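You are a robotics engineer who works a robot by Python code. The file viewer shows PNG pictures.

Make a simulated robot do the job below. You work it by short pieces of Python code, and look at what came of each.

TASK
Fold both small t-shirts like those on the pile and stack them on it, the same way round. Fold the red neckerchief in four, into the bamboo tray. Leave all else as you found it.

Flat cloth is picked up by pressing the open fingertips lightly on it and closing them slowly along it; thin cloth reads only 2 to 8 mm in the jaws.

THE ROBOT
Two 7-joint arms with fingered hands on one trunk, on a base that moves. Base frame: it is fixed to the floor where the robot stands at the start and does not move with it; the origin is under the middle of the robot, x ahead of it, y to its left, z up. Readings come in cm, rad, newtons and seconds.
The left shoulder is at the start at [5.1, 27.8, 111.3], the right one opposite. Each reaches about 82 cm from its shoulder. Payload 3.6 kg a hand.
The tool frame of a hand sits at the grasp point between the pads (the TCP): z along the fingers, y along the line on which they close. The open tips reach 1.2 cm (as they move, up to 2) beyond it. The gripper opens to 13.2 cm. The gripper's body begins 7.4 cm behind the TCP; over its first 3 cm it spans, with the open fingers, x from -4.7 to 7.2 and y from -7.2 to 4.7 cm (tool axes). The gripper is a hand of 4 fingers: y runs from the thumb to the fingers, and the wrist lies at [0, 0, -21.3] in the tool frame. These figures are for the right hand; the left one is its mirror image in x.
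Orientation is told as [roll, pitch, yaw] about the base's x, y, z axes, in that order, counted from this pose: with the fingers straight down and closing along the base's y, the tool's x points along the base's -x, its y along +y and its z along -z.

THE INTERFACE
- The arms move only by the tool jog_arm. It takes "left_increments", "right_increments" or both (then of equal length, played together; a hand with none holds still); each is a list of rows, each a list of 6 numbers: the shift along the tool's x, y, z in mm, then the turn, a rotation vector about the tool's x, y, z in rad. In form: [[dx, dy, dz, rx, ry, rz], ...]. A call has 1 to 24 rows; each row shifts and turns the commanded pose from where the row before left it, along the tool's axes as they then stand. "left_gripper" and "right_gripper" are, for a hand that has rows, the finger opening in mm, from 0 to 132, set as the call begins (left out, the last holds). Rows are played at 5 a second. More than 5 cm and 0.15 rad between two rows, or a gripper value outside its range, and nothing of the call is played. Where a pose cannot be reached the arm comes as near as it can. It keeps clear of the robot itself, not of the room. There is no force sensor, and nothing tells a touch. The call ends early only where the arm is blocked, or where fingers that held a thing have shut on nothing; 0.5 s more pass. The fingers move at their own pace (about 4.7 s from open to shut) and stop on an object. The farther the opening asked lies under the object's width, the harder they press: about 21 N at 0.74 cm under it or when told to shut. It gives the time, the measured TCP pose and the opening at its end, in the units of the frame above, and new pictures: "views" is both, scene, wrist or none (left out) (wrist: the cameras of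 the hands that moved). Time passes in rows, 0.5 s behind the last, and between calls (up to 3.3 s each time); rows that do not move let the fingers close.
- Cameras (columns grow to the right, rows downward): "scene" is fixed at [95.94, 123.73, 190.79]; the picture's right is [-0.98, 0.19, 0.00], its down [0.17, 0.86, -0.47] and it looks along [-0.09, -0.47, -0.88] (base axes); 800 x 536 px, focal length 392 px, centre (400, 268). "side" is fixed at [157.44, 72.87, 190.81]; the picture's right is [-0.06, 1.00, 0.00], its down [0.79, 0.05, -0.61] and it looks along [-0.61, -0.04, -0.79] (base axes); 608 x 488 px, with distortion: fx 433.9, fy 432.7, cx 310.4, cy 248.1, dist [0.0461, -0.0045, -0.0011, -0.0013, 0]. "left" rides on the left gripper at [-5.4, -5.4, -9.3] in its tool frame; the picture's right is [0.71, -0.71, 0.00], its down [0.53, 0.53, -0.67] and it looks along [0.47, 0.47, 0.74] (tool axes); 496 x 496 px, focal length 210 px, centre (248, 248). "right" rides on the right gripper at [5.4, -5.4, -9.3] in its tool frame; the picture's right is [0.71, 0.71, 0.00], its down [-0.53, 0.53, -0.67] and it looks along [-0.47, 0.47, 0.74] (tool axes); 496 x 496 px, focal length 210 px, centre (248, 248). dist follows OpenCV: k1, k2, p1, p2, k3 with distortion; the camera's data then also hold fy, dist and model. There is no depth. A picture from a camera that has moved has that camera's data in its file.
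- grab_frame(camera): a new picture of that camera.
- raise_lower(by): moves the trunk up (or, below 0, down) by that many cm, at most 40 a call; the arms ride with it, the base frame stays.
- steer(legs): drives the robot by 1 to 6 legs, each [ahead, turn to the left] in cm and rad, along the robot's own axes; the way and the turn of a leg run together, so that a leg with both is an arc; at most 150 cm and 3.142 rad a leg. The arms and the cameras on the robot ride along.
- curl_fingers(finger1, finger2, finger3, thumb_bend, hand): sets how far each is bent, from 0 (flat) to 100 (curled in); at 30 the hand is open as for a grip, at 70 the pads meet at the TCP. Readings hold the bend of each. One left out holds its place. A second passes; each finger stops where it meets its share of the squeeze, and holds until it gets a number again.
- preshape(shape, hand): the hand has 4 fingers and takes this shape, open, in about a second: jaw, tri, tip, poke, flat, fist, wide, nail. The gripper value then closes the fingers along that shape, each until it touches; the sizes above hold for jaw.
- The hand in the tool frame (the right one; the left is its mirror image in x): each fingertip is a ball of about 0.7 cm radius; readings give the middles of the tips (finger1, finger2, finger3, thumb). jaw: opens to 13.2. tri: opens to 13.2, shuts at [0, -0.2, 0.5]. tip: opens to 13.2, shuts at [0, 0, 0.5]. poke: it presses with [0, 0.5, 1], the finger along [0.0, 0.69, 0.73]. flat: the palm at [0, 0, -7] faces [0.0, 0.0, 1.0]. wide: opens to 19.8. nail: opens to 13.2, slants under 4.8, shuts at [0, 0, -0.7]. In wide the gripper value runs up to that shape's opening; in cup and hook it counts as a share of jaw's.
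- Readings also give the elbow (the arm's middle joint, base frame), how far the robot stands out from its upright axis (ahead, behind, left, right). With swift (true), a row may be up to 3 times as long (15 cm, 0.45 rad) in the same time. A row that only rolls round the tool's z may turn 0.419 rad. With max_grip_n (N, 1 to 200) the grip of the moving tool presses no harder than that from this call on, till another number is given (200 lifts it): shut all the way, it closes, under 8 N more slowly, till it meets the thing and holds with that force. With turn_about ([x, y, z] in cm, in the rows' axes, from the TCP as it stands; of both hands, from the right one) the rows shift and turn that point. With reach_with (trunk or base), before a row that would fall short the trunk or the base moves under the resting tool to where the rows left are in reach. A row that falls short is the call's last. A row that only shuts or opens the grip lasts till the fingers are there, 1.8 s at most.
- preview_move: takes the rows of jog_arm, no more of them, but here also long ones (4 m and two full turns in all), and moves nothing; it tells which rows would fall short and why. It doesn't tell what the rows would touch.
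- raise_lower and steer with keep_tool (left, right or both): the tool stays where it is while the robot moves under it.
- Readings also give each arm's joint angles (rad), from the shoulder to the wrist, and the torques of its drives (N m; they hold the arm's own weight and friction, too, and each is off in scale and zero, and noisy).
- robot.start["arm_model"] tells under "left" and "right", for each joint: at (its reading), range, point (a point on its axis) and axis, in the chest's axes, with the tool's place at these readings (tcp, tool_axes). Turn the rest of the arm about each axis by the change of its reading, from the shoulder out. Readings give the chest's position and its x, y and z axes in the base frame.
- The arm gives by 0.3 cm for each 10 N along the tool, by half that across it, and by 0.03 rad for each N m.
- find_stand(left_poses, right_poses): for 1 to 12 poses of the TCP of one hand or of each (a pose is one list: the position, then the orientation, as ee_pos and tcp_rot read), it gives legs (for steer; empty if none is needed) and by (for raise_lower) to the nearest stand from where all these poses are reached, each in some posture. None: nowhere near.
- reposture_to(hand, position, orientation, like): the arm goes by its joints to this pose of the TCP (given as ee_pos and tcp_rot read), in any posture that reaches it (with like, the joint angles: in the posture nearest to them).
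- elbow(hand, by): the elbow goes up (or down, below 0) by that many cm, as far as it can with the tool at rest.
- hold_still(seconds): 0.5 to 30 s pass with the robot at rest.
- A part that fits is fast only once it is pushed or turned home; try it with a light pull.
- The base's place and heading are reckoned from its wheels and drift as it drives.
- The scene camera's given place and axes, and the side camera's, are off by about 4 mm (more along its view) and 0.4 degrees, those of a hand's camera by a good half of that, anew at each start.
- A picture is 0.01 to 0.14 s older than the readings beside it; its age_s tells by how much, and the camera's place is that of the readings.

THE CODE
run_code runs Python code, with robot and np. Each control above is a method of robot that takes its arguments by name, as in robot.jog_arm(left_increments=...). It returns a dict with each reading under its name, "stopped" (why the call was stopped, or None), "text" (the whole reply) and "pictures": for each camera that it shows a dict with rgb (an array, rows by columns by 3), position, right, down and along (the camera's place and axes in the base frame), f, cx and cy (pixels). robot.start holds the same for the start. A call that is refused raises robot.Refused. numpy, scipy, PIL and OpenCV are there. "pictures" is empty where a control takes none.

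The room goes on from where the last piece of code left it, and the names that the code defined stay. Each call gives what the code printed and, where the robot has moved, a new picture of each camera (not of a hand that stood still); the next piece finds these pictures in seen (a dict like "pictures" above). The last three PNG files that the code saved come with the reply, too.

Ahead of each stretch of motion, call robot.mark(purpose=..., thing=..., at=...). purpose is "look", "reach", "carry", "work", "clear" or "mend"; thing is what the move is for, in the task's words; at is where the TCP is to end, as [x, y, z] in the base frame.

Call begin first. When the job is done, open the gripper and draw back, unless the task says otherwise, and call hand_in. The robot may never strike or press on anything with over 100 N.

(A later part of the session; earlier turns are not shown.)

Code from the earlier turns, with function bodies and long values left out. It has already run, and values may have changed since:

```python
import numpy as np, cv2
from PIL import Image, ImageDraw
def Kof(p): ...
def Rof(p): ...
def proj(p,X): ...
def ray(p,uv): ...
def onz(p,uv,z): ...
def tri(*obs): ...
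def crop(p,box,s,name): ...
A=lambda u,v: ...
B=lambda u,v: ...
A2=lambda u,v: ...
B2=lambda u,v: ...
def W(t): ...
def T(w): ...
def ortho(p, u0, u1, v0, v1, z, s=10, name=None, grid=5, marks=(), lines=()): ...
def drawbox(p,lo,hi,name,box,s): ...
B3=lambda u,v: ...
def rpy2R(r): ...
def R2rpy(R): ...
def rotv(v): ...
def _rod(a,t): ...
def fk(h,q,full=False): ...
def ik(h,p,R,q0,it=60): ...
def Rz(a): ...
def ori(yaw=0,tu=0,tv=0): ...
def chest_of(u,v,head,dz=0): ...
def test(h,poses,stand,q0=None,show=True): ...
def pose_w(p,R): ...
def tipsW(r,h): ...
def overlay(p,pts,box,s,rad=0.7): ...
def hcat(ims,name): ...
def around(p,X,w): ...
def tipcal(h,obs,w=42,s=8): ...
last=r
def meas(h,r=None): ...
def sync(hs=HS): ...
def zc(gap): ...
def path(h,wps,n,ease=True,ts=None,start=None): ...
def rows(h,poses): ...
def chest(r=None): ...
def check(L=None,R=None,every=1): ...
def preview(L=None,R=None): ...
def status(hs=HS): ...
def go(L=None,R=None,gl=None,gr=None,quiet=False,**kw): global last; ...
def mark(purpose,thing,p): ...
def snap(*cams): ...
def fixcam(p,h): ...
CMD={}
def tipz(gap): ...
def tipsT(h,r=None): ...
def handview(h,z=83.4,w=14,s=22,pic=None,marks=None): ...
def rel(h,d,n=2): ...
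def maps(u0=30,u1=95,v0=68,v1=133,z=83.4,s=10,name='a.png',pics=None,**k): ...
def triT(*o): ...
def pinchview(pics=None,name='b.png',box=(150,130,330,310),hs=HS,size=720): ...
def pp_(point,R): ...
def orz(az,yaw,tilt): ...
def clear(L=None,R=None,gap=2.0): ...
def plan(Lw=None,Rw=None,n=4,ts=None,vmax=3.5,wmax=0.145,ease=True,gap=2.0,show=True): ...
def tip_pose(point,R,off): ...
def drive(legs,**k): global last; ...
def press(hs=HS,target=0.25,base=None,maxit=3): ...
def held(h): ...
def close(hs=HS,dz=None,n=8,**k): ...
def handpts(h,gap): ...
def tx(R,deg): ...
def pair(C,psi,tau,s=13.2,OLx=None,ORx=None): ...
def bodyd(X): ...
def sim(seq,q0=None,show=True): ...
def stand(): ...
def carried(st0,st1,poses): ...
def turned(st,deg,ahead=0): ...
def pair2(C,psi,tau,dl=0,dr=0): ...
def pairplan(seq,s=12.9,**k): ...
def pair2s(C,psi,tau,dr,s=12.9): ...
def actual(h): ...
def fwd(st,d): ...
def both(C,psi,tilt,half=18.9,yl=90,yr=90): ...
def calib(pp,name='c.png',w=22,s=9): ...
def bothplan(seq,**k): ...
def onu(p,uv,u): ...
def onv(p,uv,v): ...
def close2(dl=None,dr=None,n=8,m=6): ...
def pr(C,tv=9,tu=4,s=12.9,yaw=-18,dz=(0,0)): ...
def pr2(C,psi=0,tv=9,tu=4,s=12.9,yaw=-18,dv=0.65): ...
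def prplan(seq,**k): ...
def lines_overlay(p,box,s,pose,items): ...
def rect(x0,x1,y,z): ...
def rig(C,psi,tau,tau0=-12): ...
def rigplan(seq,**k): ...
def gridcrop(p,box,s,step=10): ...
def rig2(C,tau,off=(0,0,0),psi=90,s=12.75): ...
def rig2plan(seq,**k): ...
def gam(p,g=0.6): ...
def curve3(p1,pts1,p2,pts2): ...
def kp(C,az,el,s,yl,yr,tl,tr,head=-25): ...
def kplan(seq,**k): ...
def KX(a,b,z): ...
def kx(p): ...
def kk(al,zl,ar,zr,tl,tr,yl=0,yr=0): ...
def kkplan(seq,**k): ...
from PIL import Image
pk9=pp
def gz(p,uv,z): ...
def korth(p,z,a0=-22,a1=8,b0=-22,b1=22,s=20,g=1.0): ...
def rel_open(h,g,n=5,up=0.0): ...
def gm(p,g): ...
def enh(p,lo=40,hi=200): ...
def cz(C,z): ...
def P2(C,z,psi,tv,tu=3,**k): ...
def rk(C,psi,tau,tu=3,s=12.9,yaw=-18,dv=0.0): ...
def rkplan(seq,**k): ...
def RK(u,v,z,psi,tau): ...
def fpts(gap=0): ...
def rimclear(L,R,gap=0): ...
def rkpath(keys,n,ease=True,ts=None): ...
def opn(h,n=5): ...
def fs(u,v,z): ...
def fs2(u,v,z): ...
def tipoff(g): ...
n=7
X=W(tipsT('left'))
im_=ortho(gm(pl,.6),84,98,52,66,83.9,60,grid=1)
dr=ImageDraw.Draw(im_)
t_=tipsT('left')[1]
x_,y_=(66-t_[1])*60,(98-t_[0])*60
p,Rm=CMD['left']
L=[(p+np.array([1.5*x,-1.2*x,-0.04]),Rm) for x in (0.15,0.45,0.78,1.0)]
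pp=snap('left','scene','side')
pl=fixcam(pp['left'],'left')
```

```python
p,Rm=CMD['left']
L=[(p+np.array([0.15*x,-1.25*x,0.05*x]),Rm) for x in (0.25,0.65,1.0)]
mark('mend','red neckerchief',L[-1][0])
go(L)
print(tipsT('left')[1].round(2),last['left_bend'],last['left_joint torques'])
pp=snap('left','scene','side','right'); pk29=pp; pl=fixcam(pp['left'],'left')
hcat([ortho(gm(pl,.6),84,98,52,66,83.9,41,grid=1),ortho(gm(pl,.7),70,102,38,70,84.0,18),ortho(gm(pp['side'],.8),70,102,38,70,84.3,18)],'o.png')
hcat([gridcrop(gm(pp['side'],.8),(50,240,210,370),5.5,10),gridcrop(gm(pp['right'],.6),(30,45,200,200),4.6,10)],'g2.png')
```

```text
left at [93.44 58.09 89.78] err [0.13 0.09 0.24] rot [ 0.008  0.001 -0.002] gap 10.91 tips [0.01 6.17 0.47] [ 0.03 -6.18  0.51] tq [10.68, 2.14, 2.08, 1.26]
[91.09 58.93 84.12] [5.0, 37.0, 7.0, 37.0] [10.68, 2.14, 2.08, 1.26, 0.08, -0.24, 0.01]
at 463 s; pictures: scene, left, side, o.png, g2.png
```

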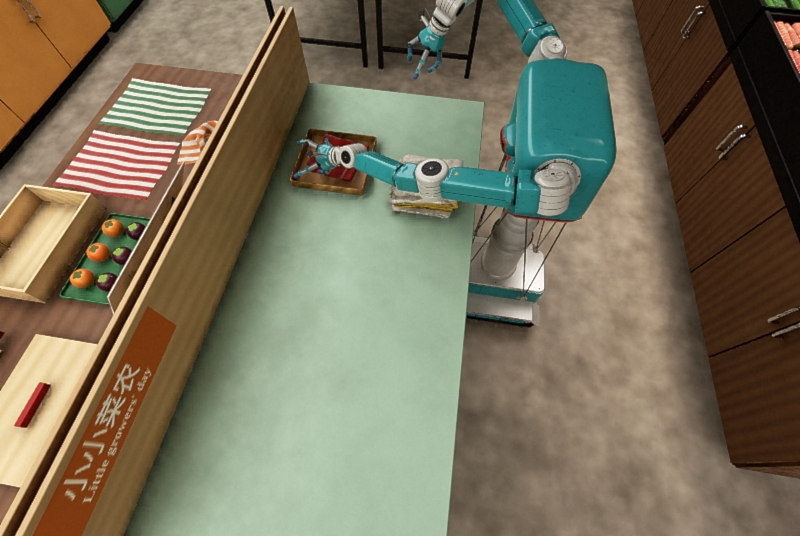

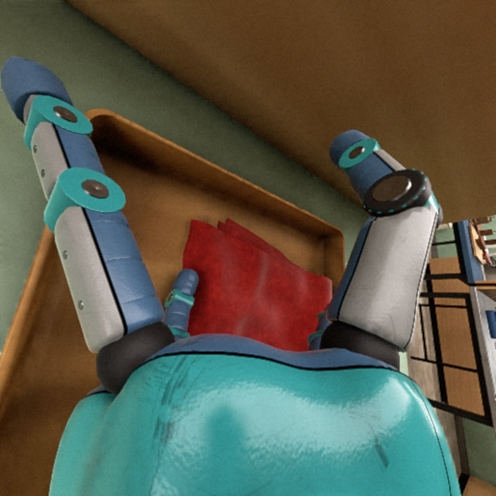

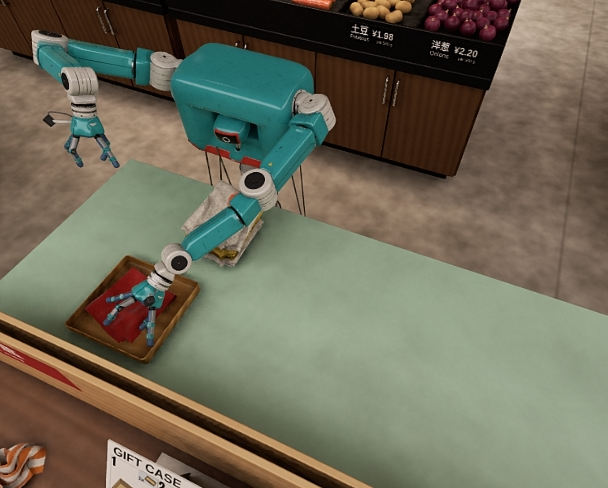

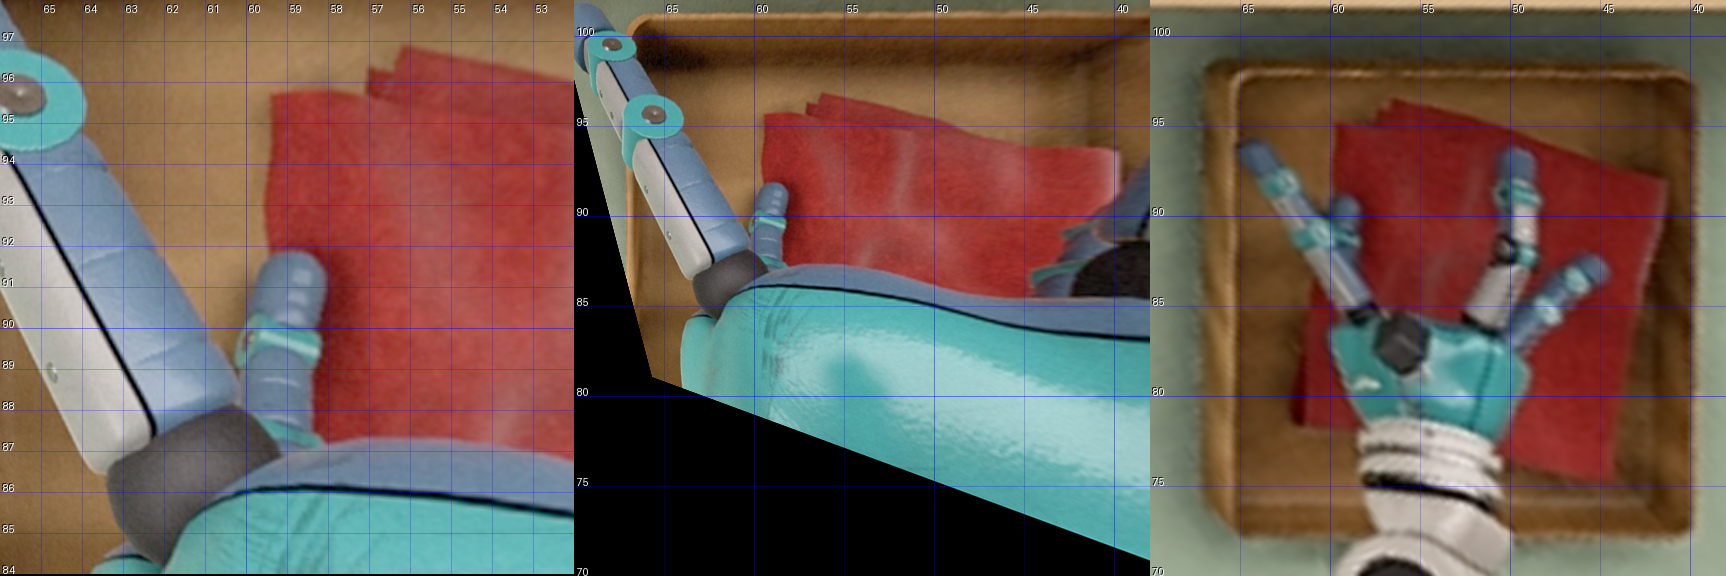

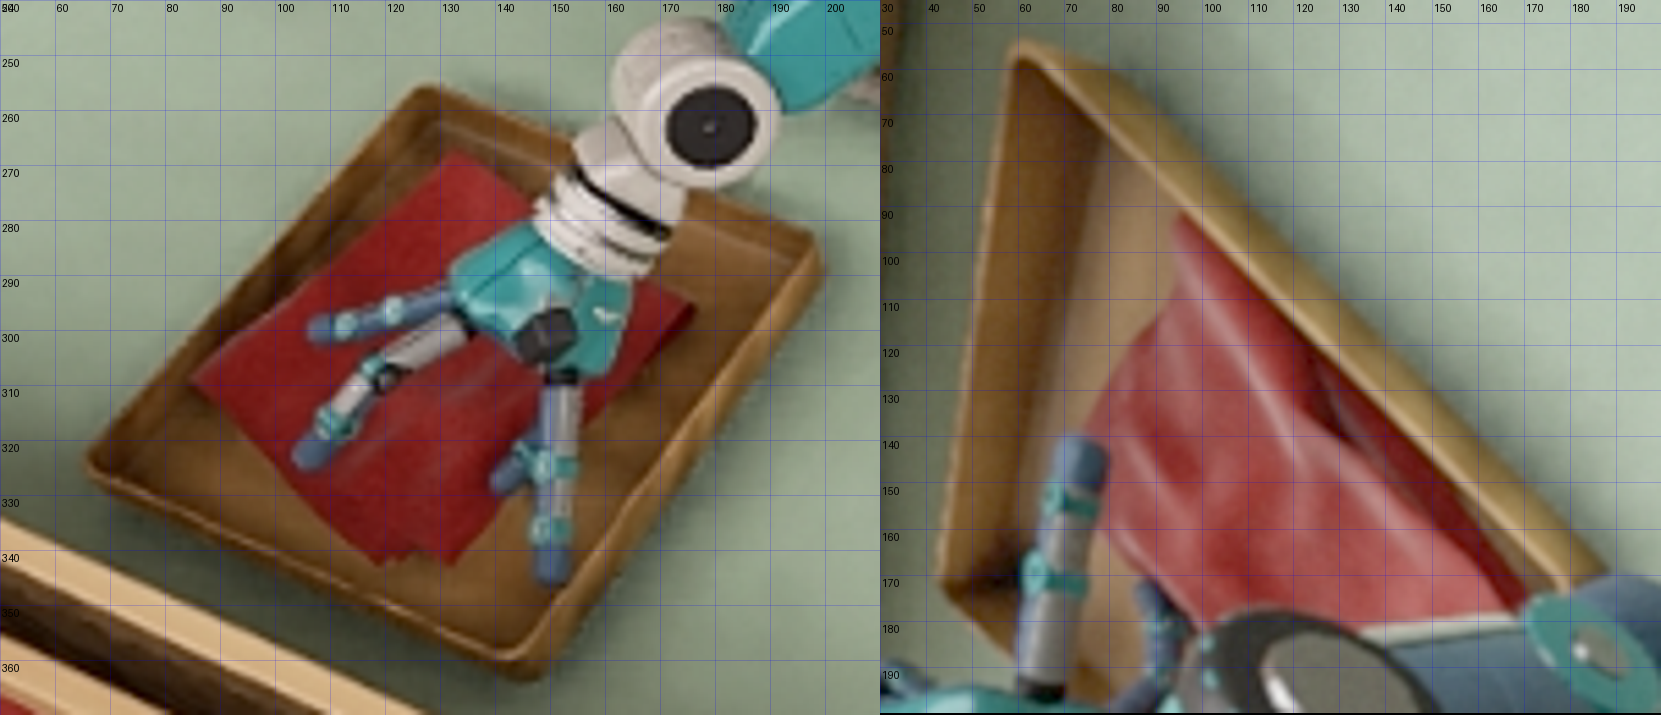

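```python
p,Rm=CMD['left']
tip=tipsT('left')[1]; print(tip)
d=[(-0.2,0,0.9),(-0.8,-0.7,1.5),(-1.5,-1.7,1.3),(-1.7,-2.0,0.6),(-1.7,-2.0,0.15)]
L=[(p+np.array(x),Rm) for x in d]
L+=[(p+np.array((-1.7-1.7*x,-2.0+2.8*x,0.12)),Rm) for x in (0.0,0.15,0.4,0.68,0.9,1.0)]
check(L)
mark('mend','red neckerchief',L[-1][0])
go(L)
print(tipsT('left')[1].round(2),last['left_bend'],last['left_joint torques'])
pp=snap('left','scene','side','right'); pk30=pp; pl=fixcam(pp['left'],'left')
hcat([ortho(gm(pl,.6),84,98,52,66,83.9,41,grid=1),ortho(gm(pl,.7),70,102,38,70,84.0,18),ortho(gm(pp['side'],.8),70,102,38,70,84.3,18)],'o.png')
```

```text
[91.08589119 58.93463254 84.11936109]
left ik err max 0.02 qmin [ 1.38  0.2  -1.37  0.45 -2.54  0.34  0.57] qmax [ 1.46  0.39 -1.34  0.89 -2.11  0.48  1.02] step 1.2 cm 0.000 rad
left at [90.02 58.8  89.76] err [ 0.11 -0.    0.1 ] rot [0.003 0.003 0.   ] gap 10.94 tips [-0.05  6.07  0.59] [ 0.03 -6.18  0.51] tq [10.9, 3.17, 4.46, 0.78]
[87.82 59.63 84.13] [5.0, 37.0, 7.0, 37.0] [10.9, 3.17, 4.46, 0.78, -0.1, -0.04, -0.03]
at 466 s; pictures: scene, left, side, o.png
```

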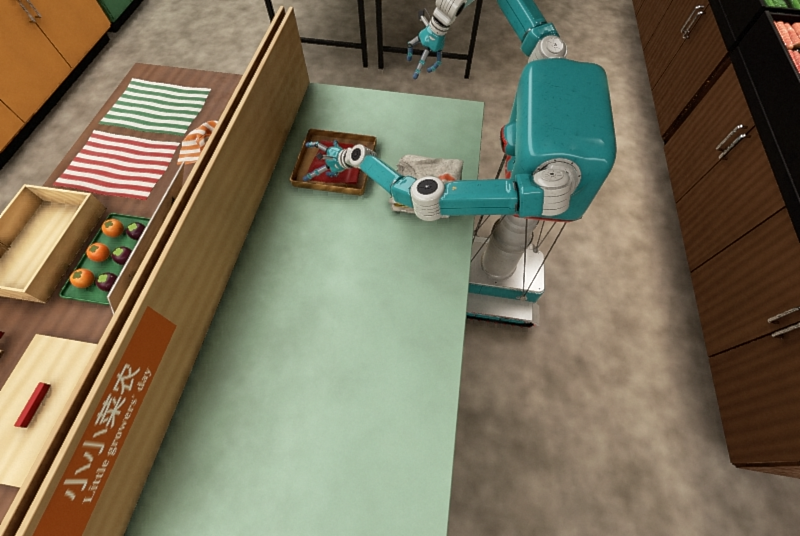

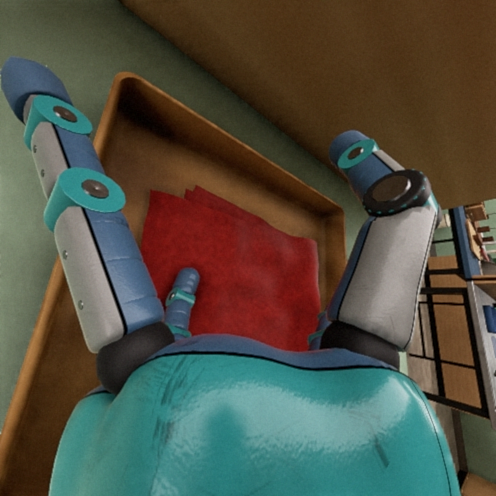

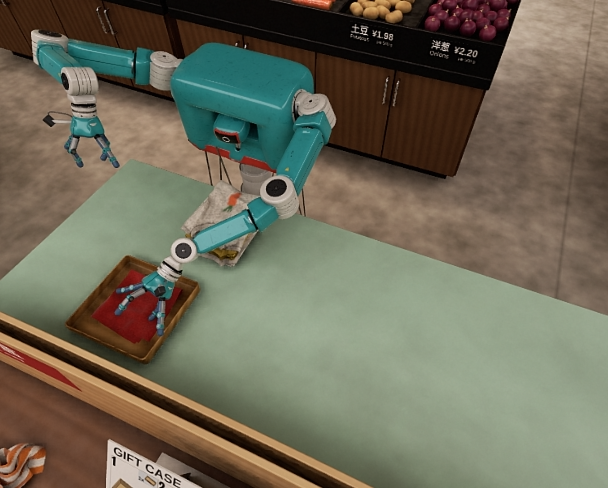

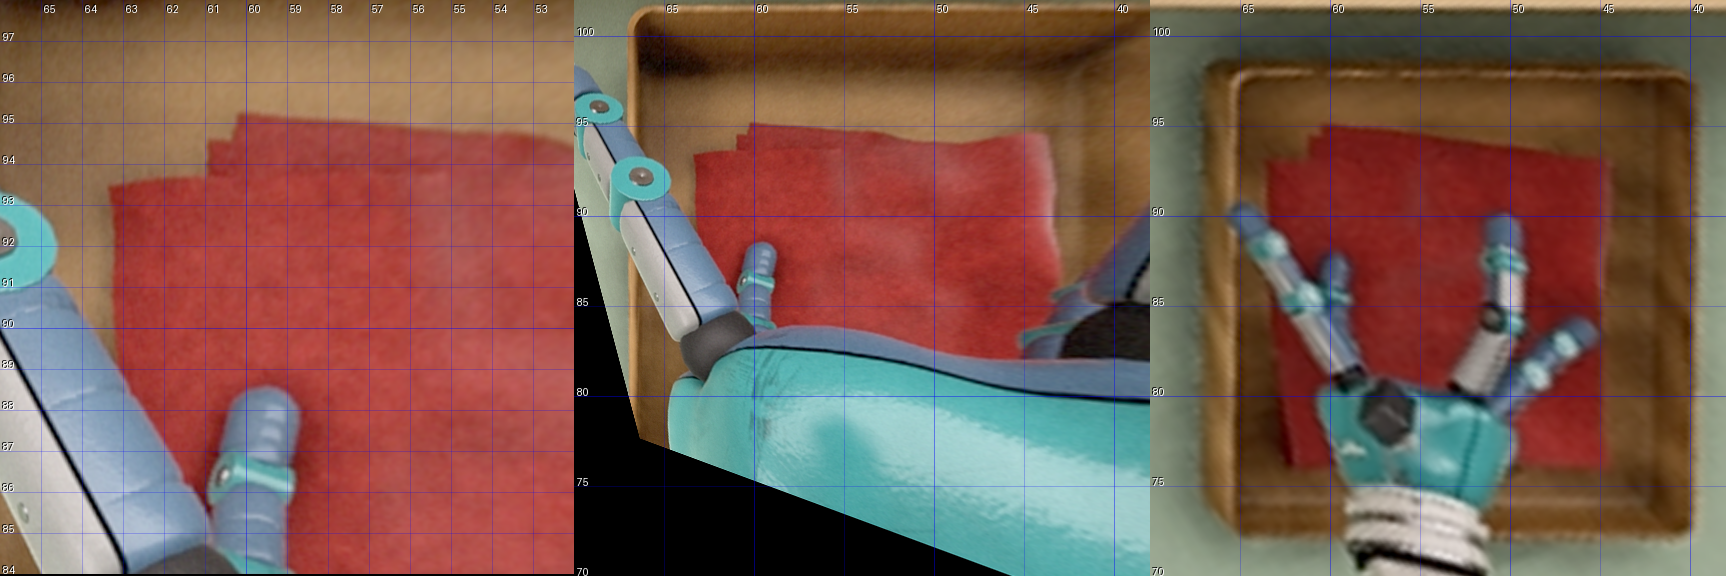

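```python
p,Rm=CMD['left']
Lrest=Rz(-5)@ori(100,22)
L,R=plan([(p+[0,0,3.5],Rm),(np.array([80,67,104.]),Rz(-15)@ori(92,48)),(np.array([62,82,108.]),Lrest)],None,ts=[1,3.2,6.2],gap=11,vmax=3.5)
t=robot.preview_move(left_increments=rows('left',L)); print(t['text'][:60])
if t['text'].startswith('every row'):
    mark('clear','red neckerchief',L[-1][0])
    go(L)
    pp=snap('left','right','scene','side'); pk31=pp
    pr_=fixcam(pp['right'],'right'); pl=fixcam(pp['left'],'left')
    hcat([gridcrop(gm(pp['side'],.9),(50,165,285,375),4.2,1000),gridcrop(gm(pp['scene'],.9),(280,110,480,235),4.2,1000)],'g2.png')
    hcat([ortho(gm(pp['scene'],.8),70,102,38,70,84.3,18),ortho(gm(pp['side'],.8),70,102,38,70,84.3,18),ortho(gm(pl,.7),70,102,38,70,84.3,18)],'o.png')
    hcat([gridcrop(gm(pp['left'],.75),(0,0,496,400),1.9,1000),gridcrop(gm(pp['right'],.75),(0,0,496,400),1.9,1000)],'g.png')
```

```text
rows 21
left ik err max 0.02 qmin [ 1.4   0.4  -1.37  0.9  -2.53  0.49  0.95] qmax [ 1.7   1.4  -1.22  1.96 -1.47  1.45  1.05] step 3.4 cm 0.066 rad
left tips>table 1.04  rest>table 1.97 (row 0 pt 14) pile 3.6 tray -0.8
every row is in reach
left fingertips at the last pose, as n
left at [ 62.06  82.07 107.98] err [ 0.06  0.07 -0.02] rot [ 0.003 -0.007  0.   ] gap 11.12 tips [0.02 6.13 0.48] [ 0.03 -6.18  0.51] tq [7.57, 1.02, 6.18, -1.09]
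at 471 s; pictures: scene, left, side, g2.png, o.png, g.png
```

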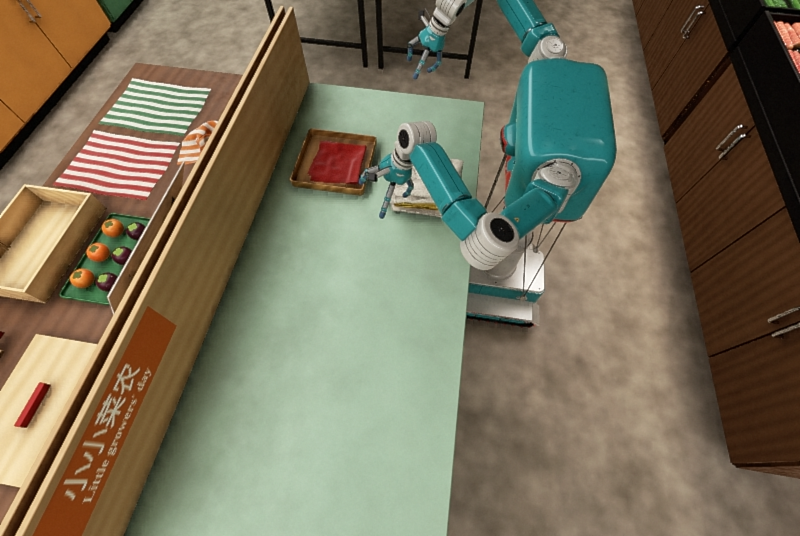

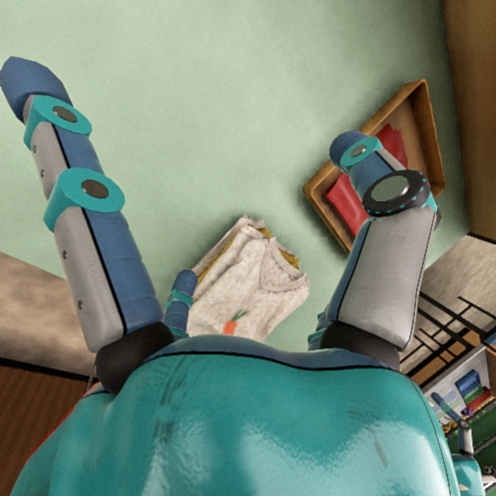

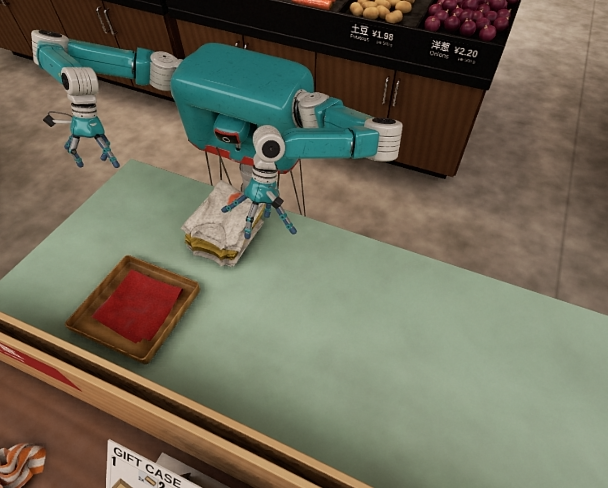

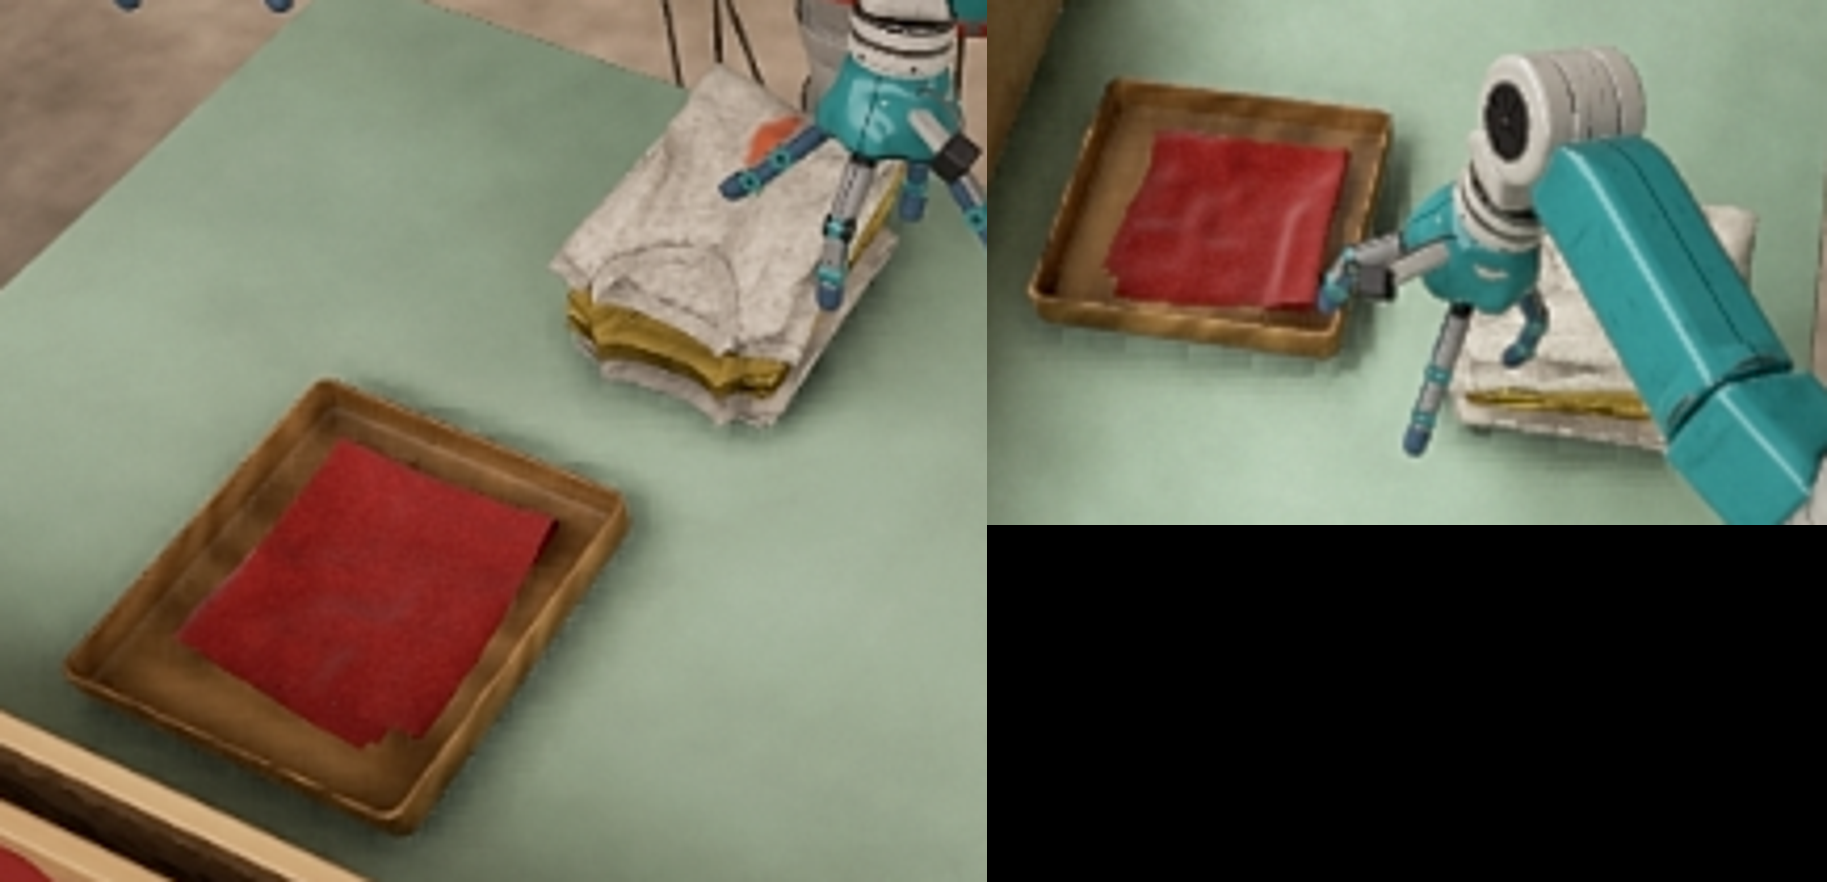

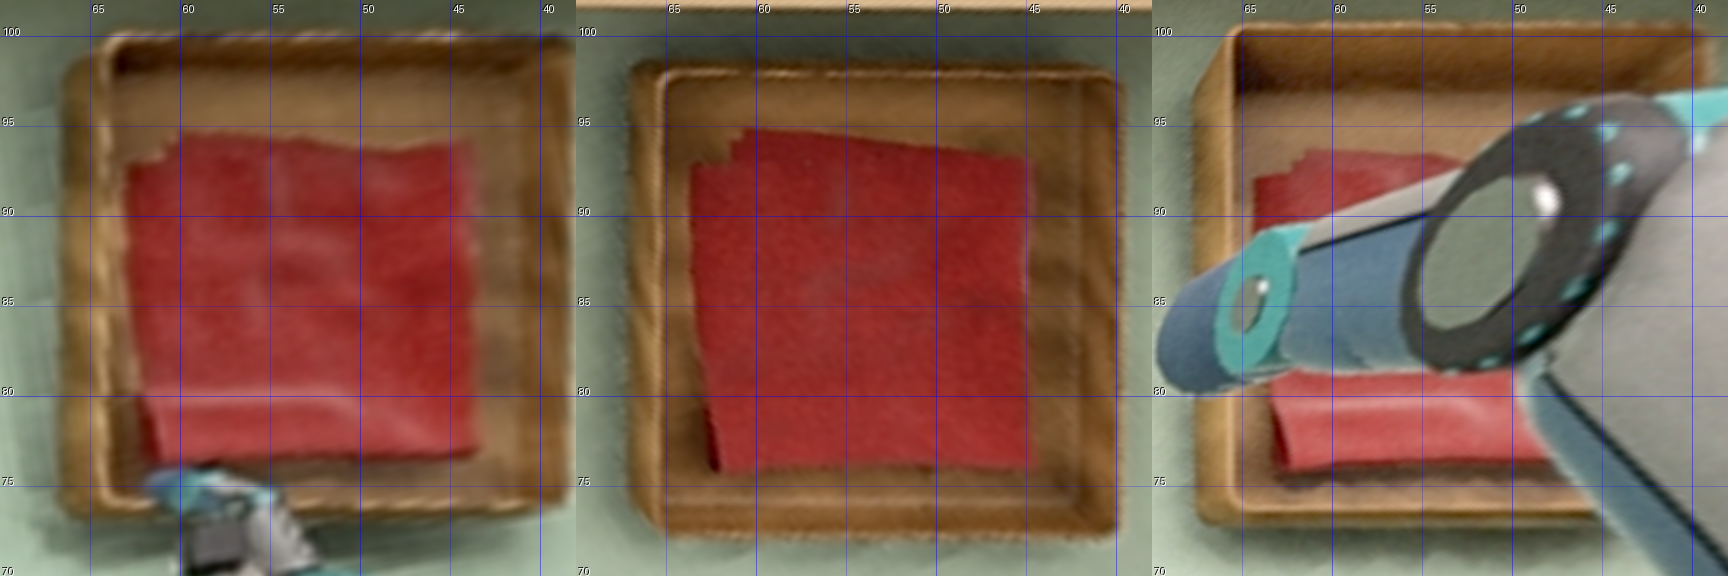

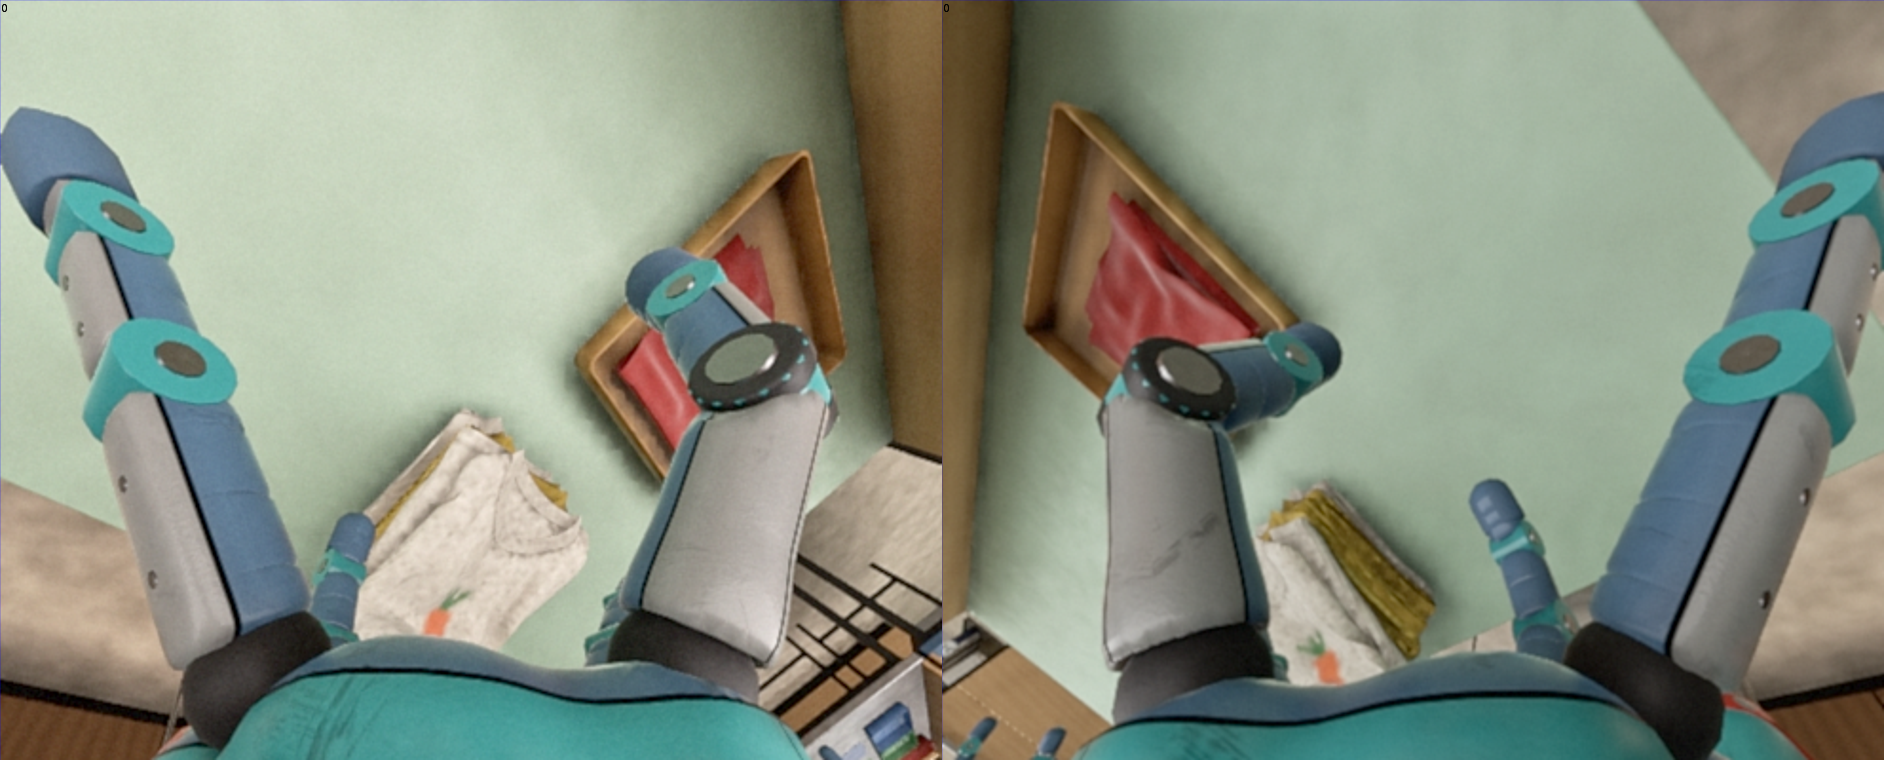

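```python
s_=robot.start['pictures']
Image.fromarray(np.hstack([s_['scene']['rgb'],pp['scene']['rgb']])).save('/tmp/a.png')
hcat([ortho(s_['side'],36,104,34,80,85,11),ortho(pp['side'],36,104,34,80,85,11),ortho(pk9['side'],36,104,34,80,85,11)],'o.png')
```

```text
at 471 s; pictures: a.png, o.png
```

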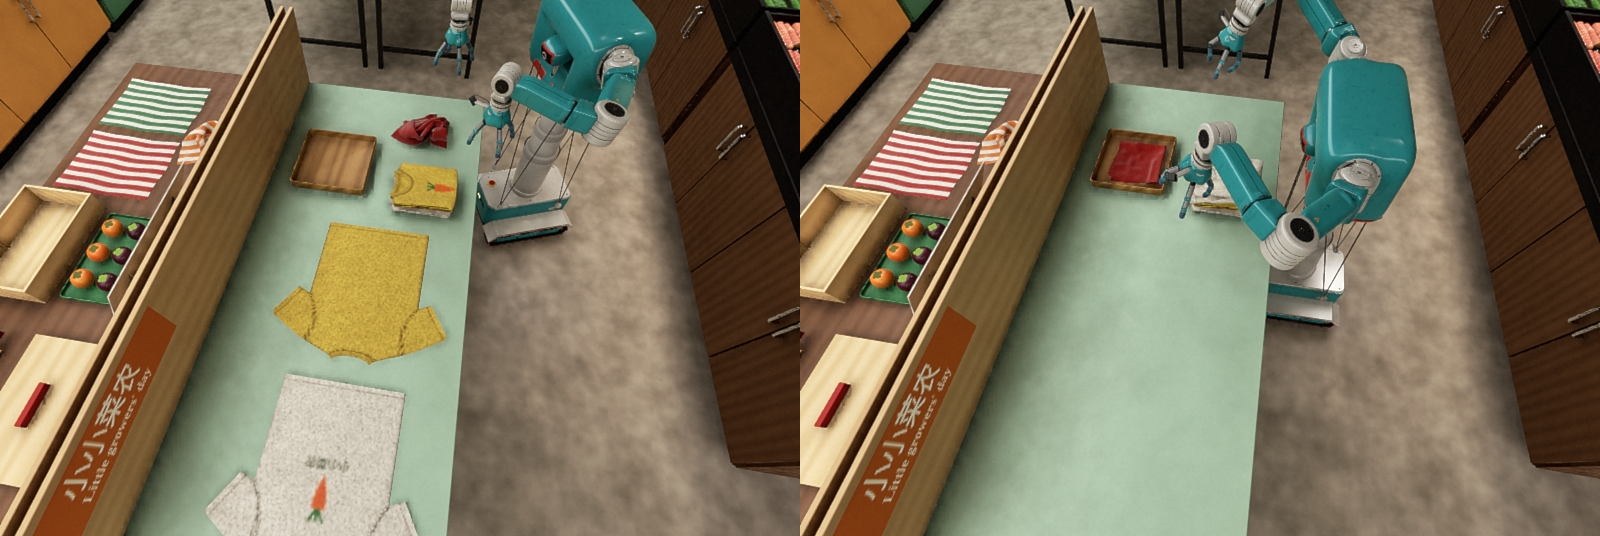

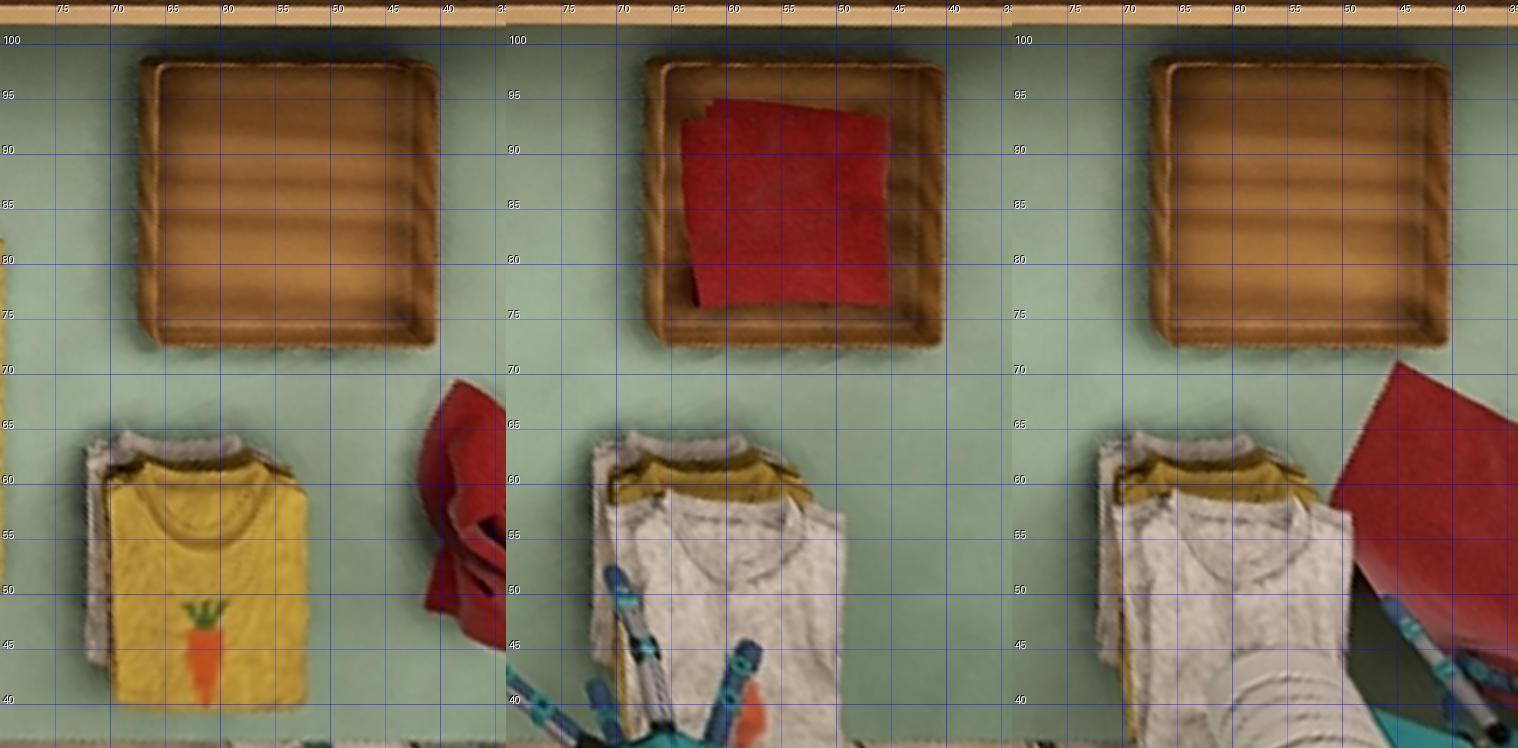

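Request:
hand_in()

```text
Handed in.
```

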